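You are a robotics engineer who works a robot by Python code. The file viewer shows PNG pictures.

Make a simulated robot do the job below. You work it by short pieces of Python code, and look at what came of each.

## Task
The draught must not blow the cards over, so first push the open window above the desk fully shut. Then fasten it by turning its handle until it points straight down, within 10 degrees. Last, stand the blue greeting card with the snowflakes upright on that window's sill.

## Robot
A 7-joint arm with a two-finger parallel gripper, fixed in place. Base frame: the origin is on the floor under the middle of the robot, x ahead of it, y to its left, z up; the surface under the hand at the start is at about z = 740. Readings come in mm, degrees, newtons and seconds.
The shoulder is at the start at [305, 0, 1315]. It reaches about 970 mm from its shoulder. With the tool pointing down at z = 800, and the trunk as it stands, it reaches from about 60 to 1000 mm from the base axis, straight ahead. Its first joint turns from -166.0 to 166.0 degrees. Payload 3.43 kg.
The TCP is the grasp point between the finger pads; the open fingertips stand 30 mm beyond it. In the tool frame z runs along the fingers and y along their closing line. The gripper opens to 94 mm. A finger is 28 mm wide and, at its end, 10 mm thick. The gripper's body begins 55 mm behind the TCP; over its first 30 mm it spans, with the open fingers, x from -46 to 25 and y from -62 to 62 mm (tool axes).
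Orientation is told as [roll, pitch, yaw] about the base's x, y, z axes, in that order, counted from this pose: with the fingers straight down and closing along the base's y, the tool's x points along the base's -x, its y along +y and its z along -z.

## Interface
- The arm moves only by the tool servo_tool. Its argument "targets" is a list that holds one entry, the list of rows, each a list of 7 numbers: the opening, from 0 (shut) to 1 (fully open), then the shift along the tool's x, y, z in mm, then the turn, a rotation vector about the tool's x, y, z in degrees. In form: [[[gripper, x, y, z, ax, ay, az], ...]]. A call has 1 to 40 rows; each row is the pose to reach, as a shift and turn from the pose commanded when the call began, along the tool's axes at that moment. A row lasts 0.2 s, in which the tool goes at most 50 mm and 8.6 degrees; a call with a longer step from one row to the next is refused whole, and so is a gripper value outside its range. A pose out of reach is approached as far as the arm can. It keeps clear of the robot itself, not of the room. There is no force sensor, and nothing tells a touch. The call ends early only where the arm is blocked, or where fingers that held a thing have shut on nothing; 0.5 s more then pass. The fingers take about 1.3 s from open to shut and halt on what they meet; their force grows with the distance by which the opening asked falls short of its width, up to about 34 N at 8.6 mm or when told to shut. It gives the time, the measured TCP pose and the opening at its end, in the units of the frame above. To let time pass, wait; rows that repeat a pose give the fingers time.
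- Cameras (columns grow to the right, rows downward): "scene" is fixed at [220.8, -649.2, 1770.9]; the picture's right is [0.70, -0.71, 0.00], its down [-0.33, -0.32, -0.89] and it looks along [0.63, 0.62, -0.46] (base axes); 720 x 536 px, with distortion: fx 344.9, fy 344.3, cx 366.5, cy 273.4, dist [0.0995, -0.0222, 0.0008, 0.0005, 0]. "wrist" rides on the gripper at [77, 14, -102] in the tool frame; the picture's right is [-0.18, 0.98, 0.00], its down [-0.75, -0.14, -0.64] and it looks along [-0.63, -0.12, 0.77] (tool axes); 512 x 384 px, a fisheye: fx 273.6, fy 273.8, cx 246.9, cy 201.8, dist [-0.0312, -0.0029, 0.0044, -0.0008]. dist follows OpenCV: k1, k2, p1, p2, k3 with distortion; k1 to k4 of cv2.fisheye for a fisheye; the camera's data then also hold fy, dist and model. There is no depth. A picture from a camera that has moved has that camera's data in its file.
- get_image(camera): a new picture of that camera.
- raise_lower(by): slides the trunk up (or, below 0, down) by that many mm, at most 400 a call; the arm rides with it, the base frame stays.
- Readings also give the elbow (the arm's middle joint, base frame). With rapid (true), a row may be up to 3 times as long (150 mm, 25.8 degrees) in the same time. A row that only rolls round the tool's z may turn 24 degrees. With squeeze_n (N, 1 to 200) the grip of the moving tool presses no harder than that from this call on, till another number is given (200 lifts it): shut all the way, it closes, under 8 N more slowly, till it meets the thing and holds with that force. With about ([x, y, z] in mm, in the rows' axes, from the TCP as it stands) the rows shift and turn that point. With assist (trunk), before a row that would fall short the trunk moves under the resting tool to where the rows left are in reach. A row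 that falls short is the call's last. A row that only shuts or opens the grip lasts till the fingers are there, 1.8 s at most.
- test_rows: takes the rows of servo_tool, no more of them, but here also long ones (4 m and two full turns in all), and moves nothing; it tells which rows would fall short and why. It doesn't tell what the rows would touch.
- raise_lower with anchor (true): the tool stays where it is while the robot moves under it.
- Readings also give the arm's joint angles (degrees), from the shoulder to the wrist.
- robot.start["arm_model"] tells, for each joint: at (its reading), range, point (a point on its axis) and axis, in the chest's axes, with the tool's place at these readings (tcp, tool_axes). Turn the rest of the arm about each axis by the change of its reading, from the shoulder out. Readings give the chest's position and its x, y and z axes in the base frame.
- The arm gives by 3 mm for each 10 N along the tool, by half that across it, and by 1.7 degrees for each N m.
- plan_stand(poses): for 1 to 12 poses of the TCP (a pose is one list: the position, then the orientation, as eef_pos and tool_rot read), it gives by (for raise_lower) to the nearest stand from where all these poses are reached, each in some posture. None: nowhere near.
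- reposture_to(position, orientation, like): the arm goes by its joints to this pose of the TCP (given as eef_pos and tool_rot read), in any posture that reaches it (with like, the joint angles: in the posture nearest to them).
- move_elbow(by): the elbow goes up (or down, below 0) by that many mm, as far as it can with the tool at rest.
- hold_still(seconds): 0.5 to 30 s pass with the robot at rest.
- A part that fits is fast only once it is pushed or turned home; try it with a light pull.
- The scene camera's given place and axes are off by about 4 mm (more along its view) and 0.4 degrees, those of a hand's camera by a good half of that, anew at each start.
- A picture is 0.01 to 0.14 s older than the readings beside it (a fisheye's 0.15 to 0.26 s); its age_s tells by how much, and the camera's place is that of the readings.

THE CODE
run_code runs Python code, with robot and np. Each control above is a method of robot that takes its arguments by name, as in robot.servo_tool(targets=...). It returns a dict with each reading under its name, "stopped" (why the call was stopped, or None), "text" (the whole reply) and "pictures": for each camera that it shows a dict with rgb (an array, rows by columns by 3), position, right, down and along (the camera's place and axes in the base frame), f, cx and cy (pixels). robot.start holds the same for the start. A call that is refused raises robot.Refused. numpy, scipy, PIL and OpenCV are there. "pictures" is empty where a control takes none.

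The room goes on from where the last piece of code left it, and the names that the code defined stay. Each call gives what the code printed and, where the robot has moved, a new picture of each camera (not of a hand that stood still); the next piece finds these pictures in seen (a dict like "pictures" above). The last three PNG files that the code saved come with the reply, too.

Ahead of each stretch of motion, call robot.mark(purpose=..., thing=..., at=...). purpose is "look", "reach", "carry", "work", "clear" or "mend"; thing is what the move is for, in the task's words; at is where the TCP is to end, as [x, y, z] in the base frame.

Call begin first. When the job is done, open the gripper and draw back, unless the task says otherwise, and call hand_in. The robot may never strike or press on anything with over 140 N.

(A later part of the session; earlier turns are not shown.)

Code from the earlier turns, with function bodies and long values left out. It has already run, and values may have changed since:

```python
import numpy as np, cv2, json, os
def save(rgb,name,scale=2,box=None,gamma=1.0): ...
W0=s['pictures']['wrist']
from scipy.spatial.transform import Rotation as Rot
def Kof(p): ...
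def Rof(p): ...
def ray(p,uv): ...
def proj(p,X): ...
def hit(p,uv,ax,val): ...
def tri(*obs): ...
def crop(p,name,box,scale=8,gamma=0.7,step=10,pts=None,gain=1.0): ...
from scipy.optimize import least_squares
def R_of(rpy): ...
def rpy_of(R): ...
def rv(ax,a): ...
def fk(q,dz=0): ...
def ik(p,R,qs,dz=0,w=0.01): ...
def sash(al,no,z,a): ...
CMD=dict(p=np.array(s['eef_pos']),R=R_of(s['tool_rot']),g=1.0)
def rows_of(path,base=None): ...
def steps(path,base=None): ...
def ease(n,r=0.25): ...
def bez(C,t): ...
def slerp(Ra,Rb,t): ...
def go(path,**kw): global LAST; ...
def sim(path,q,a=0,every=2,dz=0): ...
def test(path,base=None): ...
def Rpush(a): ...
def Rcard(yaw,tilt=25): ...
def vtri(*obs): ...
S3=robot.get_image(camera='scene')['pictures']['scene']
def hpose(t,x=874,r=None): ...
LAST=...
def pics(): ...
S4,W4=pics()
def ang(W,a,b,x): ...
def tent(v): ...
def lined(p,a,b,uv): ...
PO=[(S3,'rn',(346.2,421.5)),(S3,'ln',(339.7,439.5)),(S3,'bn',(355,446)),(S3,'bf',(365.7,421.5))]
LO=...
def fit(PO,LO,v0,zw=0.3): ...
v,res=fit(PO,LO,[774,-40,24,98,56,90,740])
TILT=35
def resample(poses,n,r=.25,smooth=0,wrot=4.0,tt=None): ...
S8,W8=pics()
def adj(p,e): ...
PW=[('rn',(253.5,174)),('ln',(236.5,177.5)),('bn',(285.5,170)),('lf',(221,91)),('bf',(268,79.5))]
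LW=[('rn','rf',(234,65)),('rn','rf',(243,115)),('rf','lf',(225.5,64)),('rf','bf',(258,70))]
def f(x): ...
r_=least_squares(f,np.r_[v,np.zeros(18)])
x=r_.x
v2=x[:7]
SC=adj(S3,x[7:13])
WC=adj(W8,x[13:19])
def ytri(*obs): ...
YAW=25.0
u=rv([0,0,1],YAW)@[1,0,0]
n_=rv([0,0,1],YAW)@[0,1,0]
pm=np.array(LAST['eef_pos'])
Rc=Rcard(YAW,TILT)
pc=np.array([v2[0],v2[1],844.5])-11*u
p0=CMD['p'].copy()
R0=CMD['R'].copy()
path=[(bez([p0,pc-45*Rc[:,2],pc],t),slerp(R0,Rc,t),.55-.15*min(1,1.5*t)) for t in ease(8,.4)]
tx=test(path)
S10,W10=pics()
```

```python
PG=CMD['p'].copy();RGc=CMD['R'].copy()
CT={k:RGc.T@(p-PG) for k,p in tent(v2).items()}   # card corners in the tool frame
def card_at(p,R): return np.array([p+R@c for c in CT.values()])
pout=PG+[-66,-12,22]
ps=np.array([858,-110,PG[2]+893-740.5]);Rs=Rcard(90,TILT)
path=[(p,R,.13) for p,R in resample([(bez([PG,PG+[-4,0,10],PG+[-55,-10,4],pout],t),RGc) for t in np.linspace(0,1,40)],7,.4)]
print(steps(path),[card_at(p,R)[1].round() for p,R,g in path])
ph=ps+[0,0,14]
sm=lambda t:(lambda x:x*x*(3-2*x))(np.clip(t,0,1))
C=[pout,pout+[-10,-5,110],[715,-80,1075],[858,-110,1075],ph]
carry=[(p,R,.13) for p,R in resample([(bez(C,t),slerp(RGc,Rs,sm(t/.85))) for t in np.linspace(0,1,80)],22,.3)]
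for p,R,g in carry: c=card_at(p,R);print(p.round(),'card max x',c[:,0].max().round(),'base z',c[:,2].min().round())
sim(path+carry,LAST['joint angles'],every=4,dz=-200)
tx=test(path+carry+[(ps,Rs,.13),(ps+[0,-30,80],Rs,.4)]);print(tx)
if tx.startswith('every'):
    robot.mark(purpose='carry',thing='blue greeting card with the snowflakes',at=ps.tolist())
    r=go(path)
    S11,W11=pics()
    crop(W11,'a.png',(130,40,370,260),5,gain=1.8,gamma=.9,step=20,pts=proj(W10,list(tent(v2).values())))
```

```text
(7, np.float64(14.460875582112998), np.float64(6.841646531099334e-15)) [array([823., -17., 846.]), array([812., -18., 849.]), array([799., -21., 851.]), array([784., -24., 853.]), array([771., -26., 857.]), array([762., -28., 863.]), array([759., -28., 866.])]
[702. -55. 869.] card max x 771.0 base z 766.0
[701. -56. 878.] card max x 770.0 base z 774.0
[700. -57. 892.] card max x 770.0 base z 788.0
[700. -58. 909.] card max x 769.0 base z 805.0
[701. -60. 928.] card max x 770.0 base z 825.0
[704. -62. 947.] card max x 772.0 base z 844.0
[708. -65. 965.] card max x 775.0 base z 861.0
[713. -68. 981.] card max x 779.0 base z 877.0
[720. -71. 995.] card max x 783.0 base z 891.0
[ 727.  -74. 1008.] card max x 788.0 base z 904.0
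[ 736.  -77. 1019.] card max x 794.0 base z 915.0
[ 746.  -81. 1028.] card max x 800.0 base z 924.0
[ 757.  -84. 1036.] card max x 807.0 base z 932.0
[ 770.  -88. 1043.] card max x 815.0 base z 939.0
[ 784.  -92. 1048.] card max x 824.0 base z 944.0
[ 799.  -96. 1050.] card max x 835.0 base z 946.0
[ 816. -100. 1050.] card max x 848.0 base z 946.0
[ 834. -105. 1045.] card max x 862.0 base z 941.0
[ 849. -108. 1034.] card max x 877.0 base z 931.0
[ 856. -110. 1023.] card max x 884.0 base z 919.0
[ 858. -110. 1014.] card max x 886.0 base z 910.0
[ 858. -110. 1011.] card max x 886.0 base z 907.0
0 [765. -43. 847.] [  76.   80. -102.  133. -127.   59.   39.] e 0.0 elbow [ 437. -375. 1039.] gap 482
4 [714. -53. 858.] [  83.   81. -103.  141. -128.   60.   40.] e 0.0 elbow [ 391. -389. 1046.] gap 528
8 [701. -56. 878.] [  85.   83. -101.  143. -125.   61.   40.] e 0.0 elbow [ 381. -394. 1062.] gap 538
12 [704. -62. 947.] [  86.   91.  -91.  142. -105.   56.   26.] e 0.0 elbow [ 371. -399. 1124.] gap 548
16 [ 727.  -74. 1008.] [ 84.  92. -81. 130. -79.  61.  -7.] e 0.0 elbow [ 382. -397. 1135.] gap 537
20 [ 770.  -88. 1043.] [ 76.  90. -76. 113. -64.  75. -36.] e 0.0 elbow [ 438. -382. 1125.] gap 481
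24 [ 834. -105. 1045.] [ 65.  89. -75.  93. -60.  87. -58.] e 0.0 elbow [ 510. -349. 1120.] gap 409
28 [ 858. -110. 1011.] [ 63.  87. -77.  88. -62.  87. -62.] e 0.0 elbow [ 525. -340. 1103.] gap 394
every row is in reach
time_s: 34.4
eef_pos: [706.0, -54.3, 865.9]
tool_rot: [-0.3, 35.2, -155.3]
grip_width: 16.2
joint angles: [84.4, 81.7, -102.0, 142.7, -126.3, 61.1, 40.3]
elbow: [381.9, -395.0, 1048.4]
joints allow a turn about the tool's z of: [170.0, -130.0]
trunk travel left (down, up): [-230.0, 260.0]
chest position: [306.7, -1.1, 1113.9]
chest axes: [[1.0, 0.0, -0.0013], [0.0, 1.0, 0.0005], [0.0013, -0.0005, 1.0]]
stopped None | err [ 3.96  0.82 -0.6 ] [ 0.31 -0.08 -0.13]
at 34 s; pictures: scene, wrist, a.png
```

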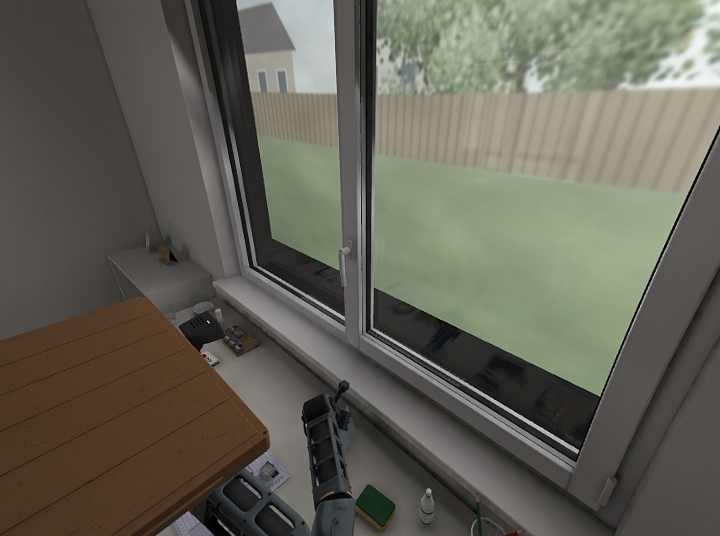

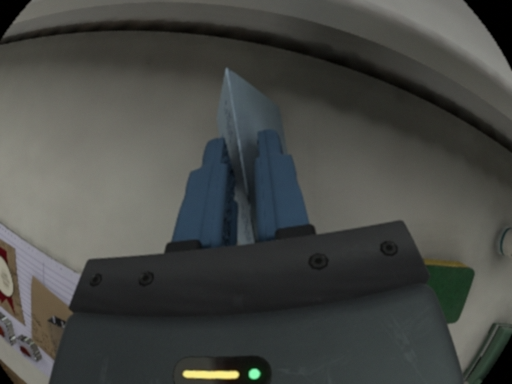

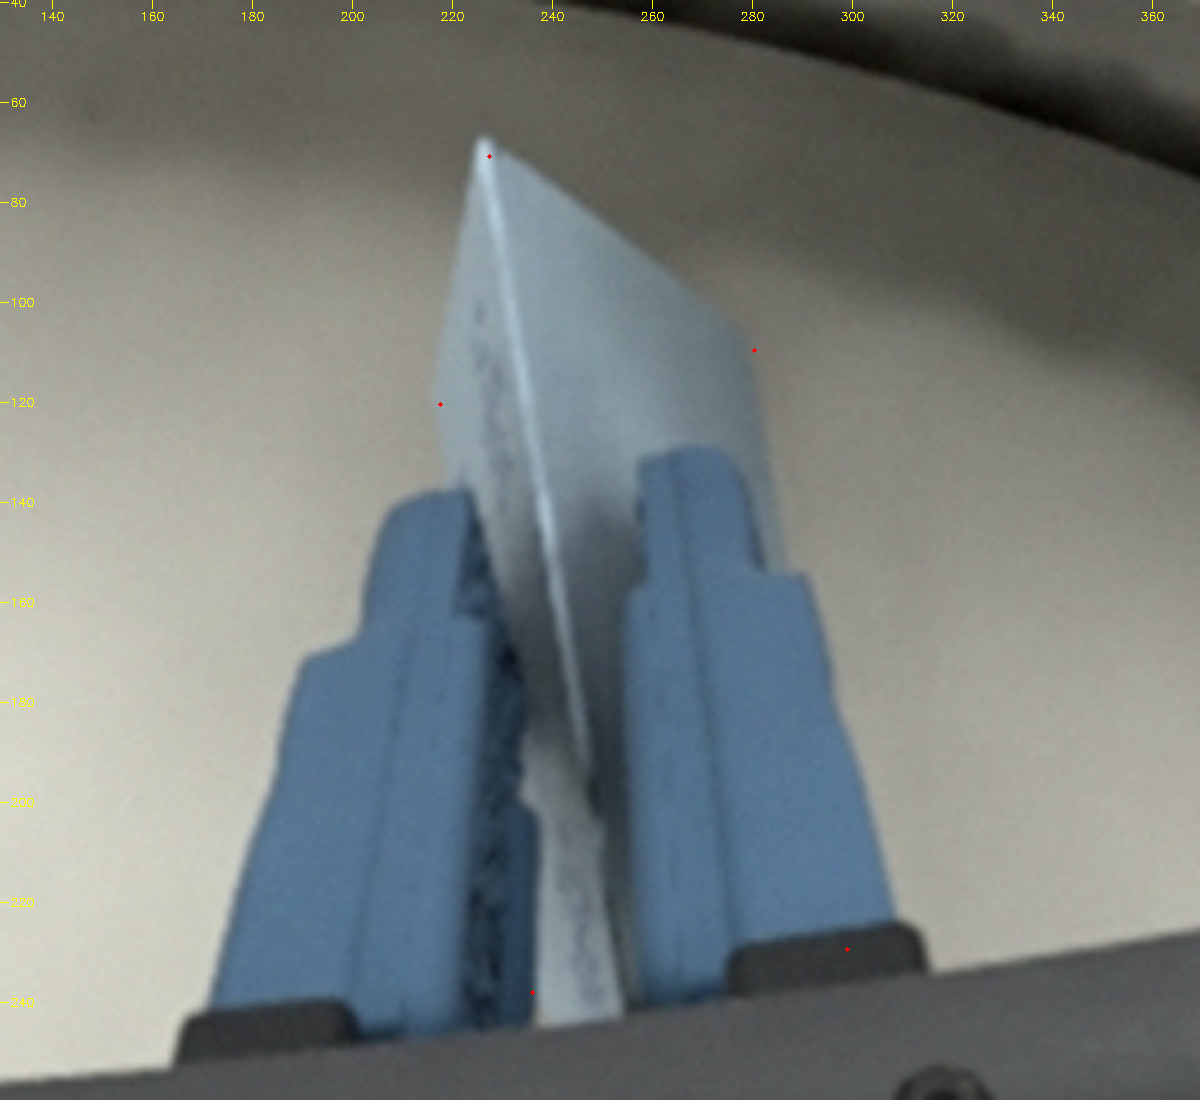

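```python
C=[pout,pout+[-12,-5,110],[700,-80,1080],[858,-110,1075],ph]
carry=[(p,R,.13) for p,R in resample([(bez(C,t),slerp(RGc,Rs,sm(t/.85))) for t in np.linspace(0,1,80)],22,.3)]
tx=test(carry);print(steps(carry),tx)
if tx.startswith('every'):
    robot.mark(purpose='carry',thing='blue greeting card with the snowflakes',at=ps.tolist())
    r=go(carry)
    S12,W12=pics()
    c=card_at(CMD['p'],CMD['R'])
    crop(W12,'a.png',(80,0,420,270),4,gain=1.2,gamma=.9,step=20,pts=np.r_[proj(W10,list(tent(v2).values())),proj(W12,[[x,y,893] for x in (801,943) for y in (-110,-60,0,60)])])
    crop(S12,'b.png',(350,310,440,420),10,gain=1.4,pts=proj(SC,c))
```

```text
(22, np.float64(19.809152057604816), np.float64(5.227126825706079)) every row is in reach
time_s: 39.1
eef_pos: [859.5, -109.3, 1009.9]
tool_rot: [-0.2, 35.2, -90.1]
grip_width: 16.2
joint angles: [62.7, 88.1, -78.4, 88.4, -60.8, 85.5, -62.7]
elbow: [522.9, -339.3, 1111.6]
joints allow a turn about the tool's z of: [200.0, -110.0]
trunk travel left (down, up): [-230.0, 260.0]
chest position: [306.1, -1.5, 1113.5]
chest axes: [[1.0, 0.0001, -0.0016], [0.0, 1.0, 0.0006], [0.0016, -0.0006, 1.0]]
stopped None | err [ 1.5  0.7 -1.1] [0.2  0.16 0.02]
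at 39 s; pictures: scene, wrist, a.png, b.png
```

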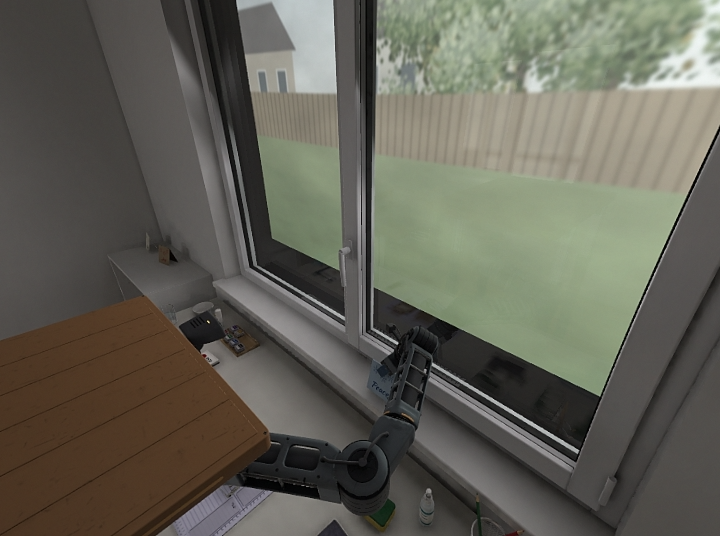

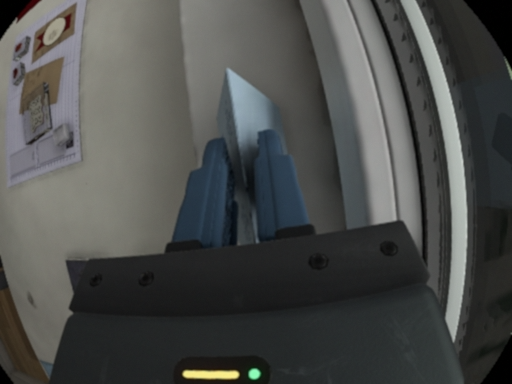

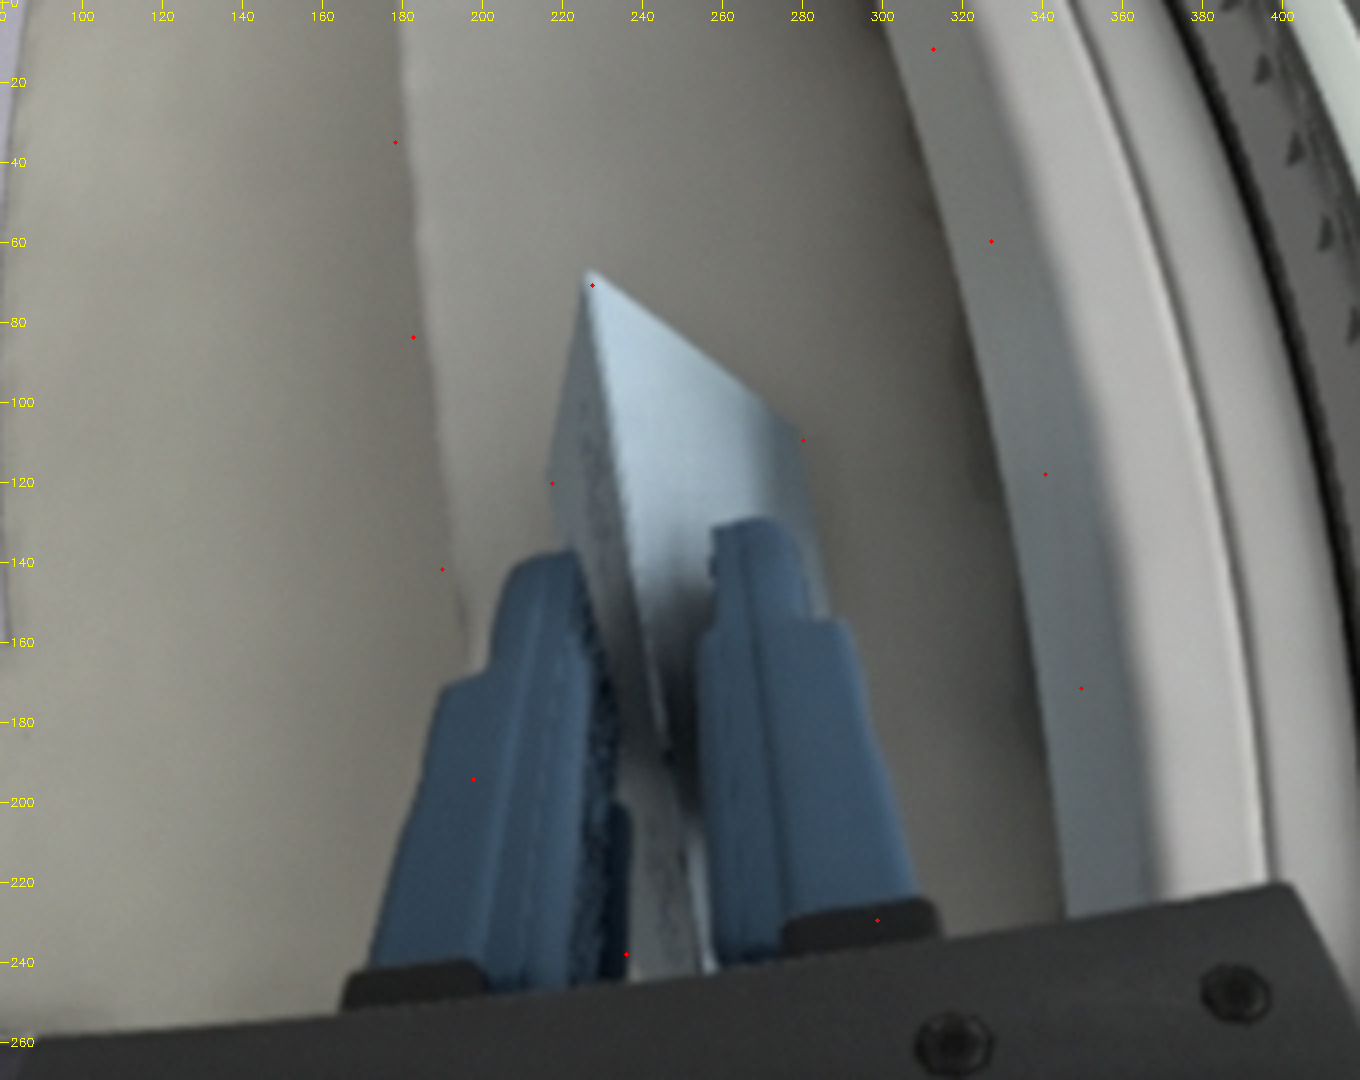

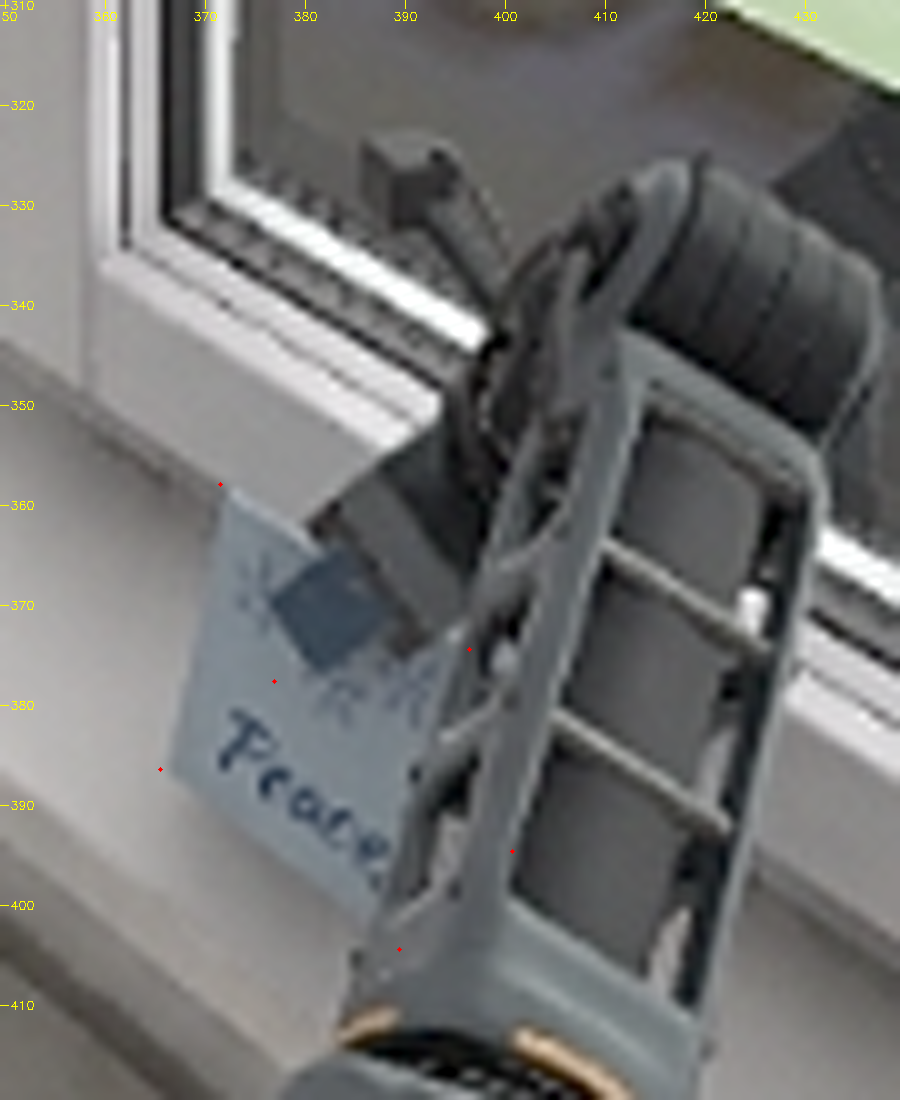

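```python
print('sill top edge',ytri((SC,(357,393)),(SC,(379,409.8)),(WC,(234,49)),(WC,(310,65)),(W12,(186,84)),(W12,(193.7,142))))
ps=np.array([859,-110,995.5]);p0=CMD['p'].copy()
robot.mark(purpose='carry',thing='blue greeting card with the snowflakes',at=ps.tolist())
r=go([(p0+(ps-p0)*t,Rs,.13) for t in (.15,.45,.7,.87,.96,1)])
S13,W13=pics()
crop(W13,'a.png',(80,0,420,270),4,gain=1.2,gamma=.9,step=20,pts=proj(W10,list(tent(v2).values())))
crop(S13,'b.png',(350,310,440,420),10,gain=1.4,pts=proj(SC,card_at(CMD['p'],CMD['R'])))
```

```text
sill top edge (array([803.14, 888.88]), array([ 0.24, -1.14,  0.71,  0.35,  0.11, -0.33]))
time_s: 40.8
eef_pos: [861.4, -110.3, 995.4]
tool_rot: [-0.1, 35.2, -90.1]
grip_width: 16.2
joint angles: [62.9, 87.0, -79.3, 88.4, -61.8, 84.7, -63.3]
elbow: [523.8, -343.9, 1100.5]
joints allow a turn about the tool's z of: [210.0, -110.0]
trunk travel left (down, up): [-230.0, 260.0]
chest position: [306.0, -1.5, 1113.5]
chest axes: [[1.0, 0.0, -0.0016], [0.0, 1.0, 0.0006], [0.0016, -0.0006, 1.0]]
stopped None | err [ 2.4 -0.3 -0.1] [ 0.2   0.08 -0.04]
at 41 s; pictures: scene, wrist, a.png, b.png
```

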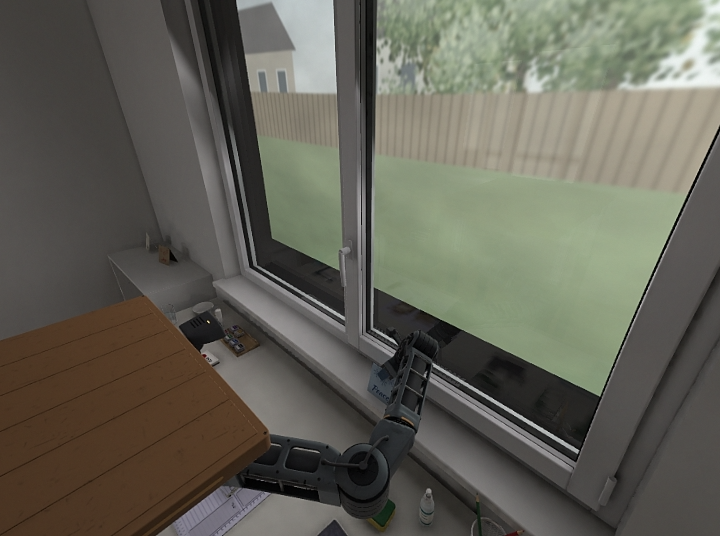

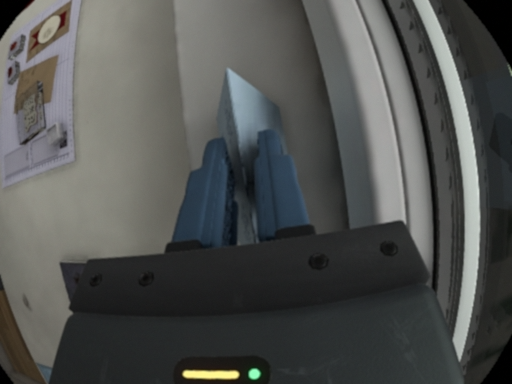

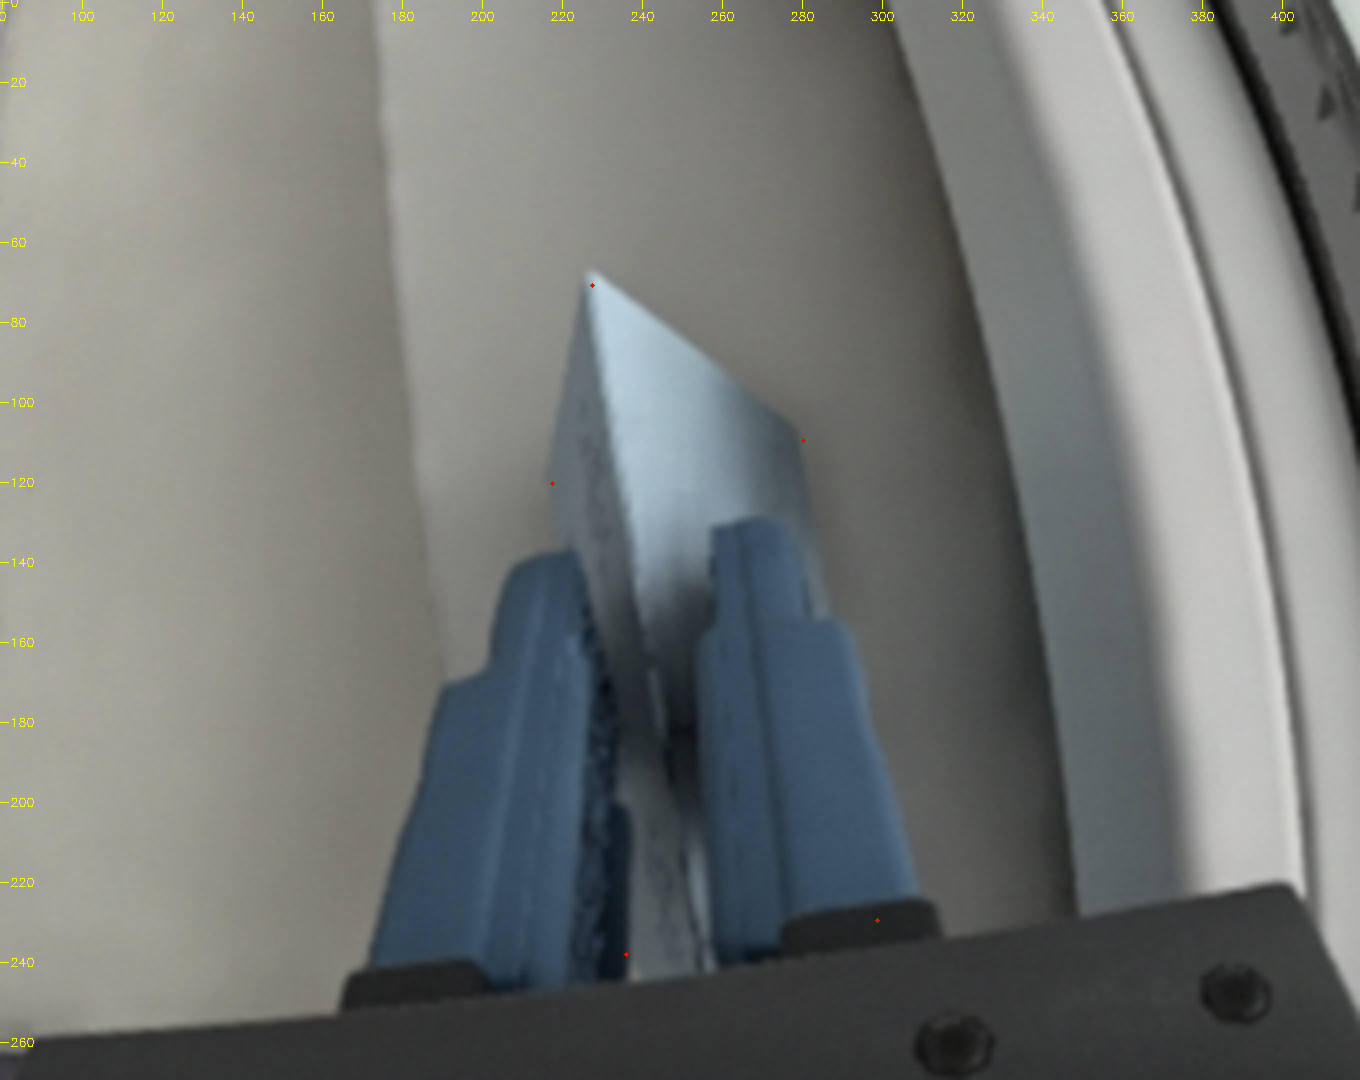

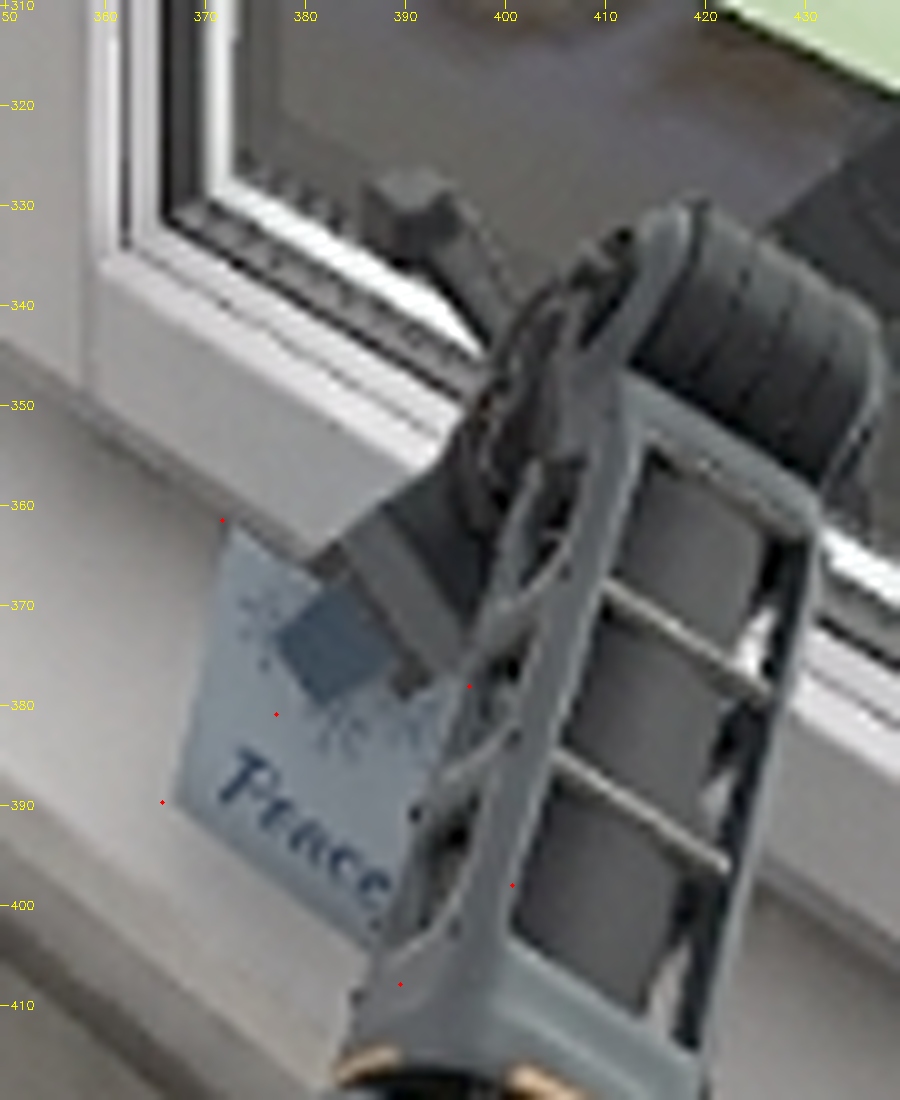

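```python
p0=CMD['p'].copy();ps=p0+[0,0,-2.5]
pe=np.array([805,-225,1115.])
back=[(p,R,.45) for p,R in resample([(bez([ps,ps+[0,-25,60],ps+[0,-65,110],pe],t),Rs) for t in np.linspace(0,1,40)],10,.4)]
tx=test([(ps,Rs,.45)]+back);print(tx)
if tx.startswith('every'):
    robot.mark(purpose='carry',thing='blue greeting card with the snowflakes',at=ps.tolist())
    r=go([(p0+[0,0,-1.5],Rs,.13),(ps,Rs,.13)])
    robot.mark(purpose='clear',thing='blue greeting card with the snowflakes',at=pe.tolist())
    r=go([(ps,Rs,.45)])
    S14,W14=pics()
    if r['grip_width']>35:
        r=go(back)
    S15,W15=pics()
    crop(W14,'a.png',(80,0,420,270),3,gain=1.2,gamma=.9,step=20,pts=proj(W10,list(tent(v2).values())))
    crop(S15,'b.png',(320,230,460,430),6,gain=1.4)
```

```text
every row is in reach
time_s: 41.5
eef_pos: [861.9, -110.0, 995.0]
tool_rot: [-0.1, 35.2, -90.1]
grip_width: 16.2
joint angles: [62.8, 86.9, -79.4, 88.3, -61.8, 84.7, -63.4]
elbow: [522.4, -339.9, 1099.6]
joints allow a turn about the tool's z of: [210.0, -110.0]
trunk travel left (down, up): [-230.0, 260.0]
chest position: [305.9, -1.5, 1113.6]
chest axes: [[1.0, 0.0, -0.0014], [0.0, 1.0, 0.0005], [0.0014, -0.0005, 1.0]]
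stopped None | err [2.9 0.  2. ] [ 0.2   0.08 -0.04]
time_s: 42.5
eef_pos: [859.6, -110.8, 993.4]
tool_rot: [-0.2, 35.3, -90.1]
grip_width: 42.3
joint angles: [62.9, 86.8, -79.4, 88.3, -61.9, 84.7, -63.5]
elbow: [523.2, -339.0, 1101.2]
joints allow a turn about the tool's z of: [210.0, -110.0]
trunk travel left (down, up): [-230.0, 260.0]
chest position: [306.1, -1.5, 1113.5]
chest axes: [[1.0, 0.0, -0.0016], [0.0, 1.0, 0.0005], [0.0016, -0.0005, 1.0]]
stopped None | err [ 0.6 -0.8  0.4] [0.3  0.16 0.02]
time_s: 44.9
eef_pos: [805.9, -223.3, 1114.3]
tool_rot: [-0.2, 35.3, -90.2]
grip_width: 42.3
joint angles: [71.6, 95.3, -71.3, 81.2, -52.4, 99.4, -69.9]
elbow: [467.7, -367.1, 1164.4]
joints allow a turn about the tool's z of: [120.0, -110.0]
trunk travel left (down, up): [-230.0, 260.0]
chest position: [306.0, -1.7, 1113.4]
chest axes: [[1.0, 0.0, -0.0015], [0.0, 1.0, 0.0007], [0.0015, -0.0007, 1.0]]
stopped None | err [ 0.9  1.7 -0.7] [ 0.3   0.16 -0.08]
at 45 s; pictures: scene, wrist, a.png, b.png
```

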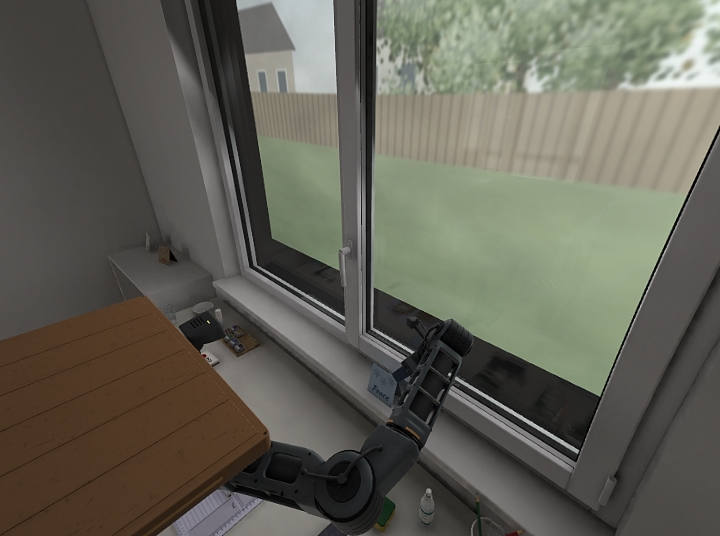

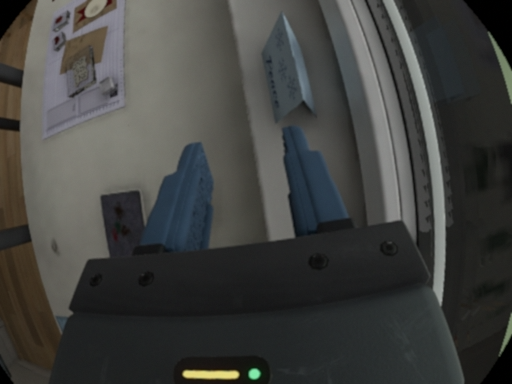

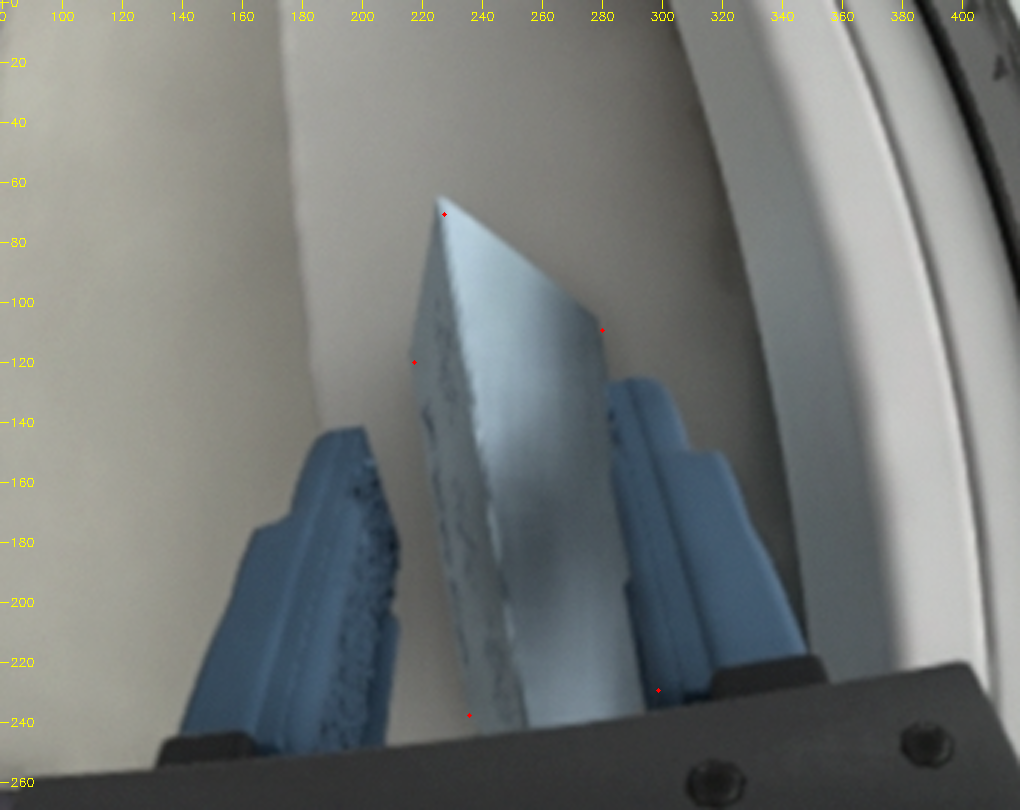

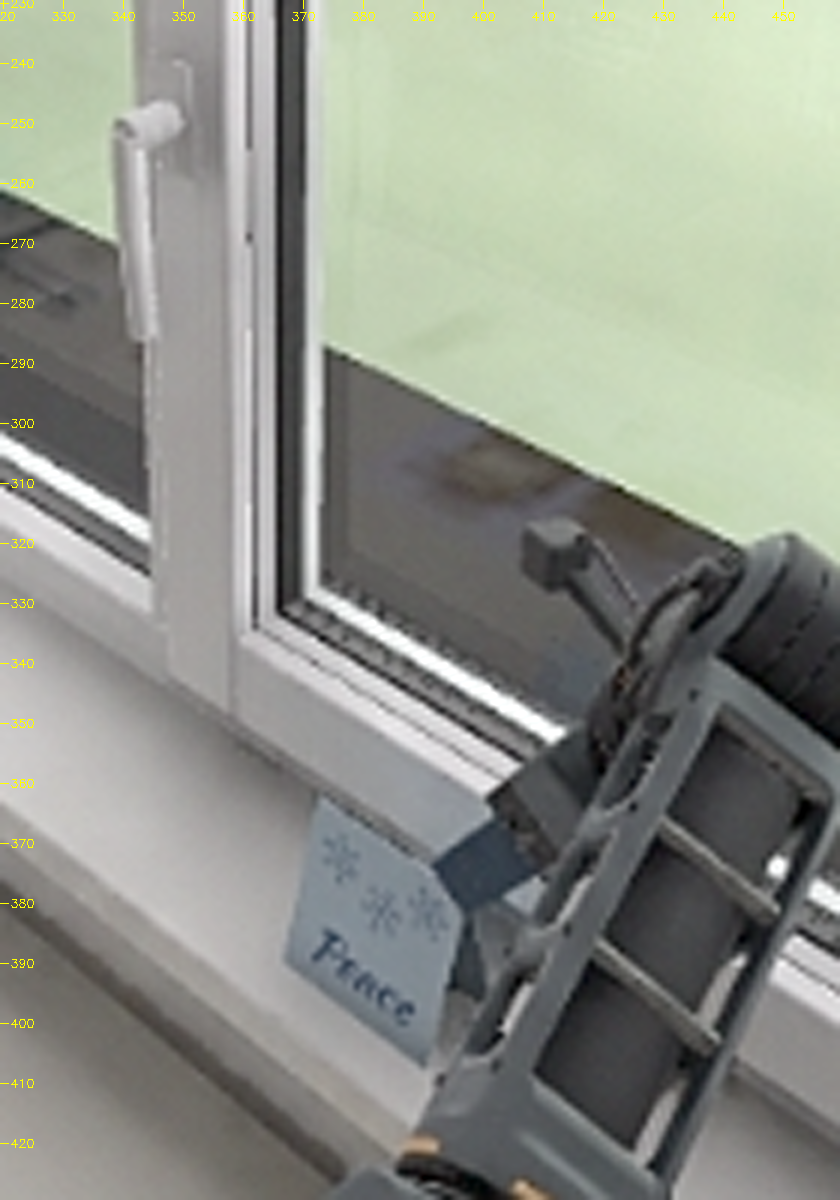

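Request:
hand_in()

```text
Handed in.
```

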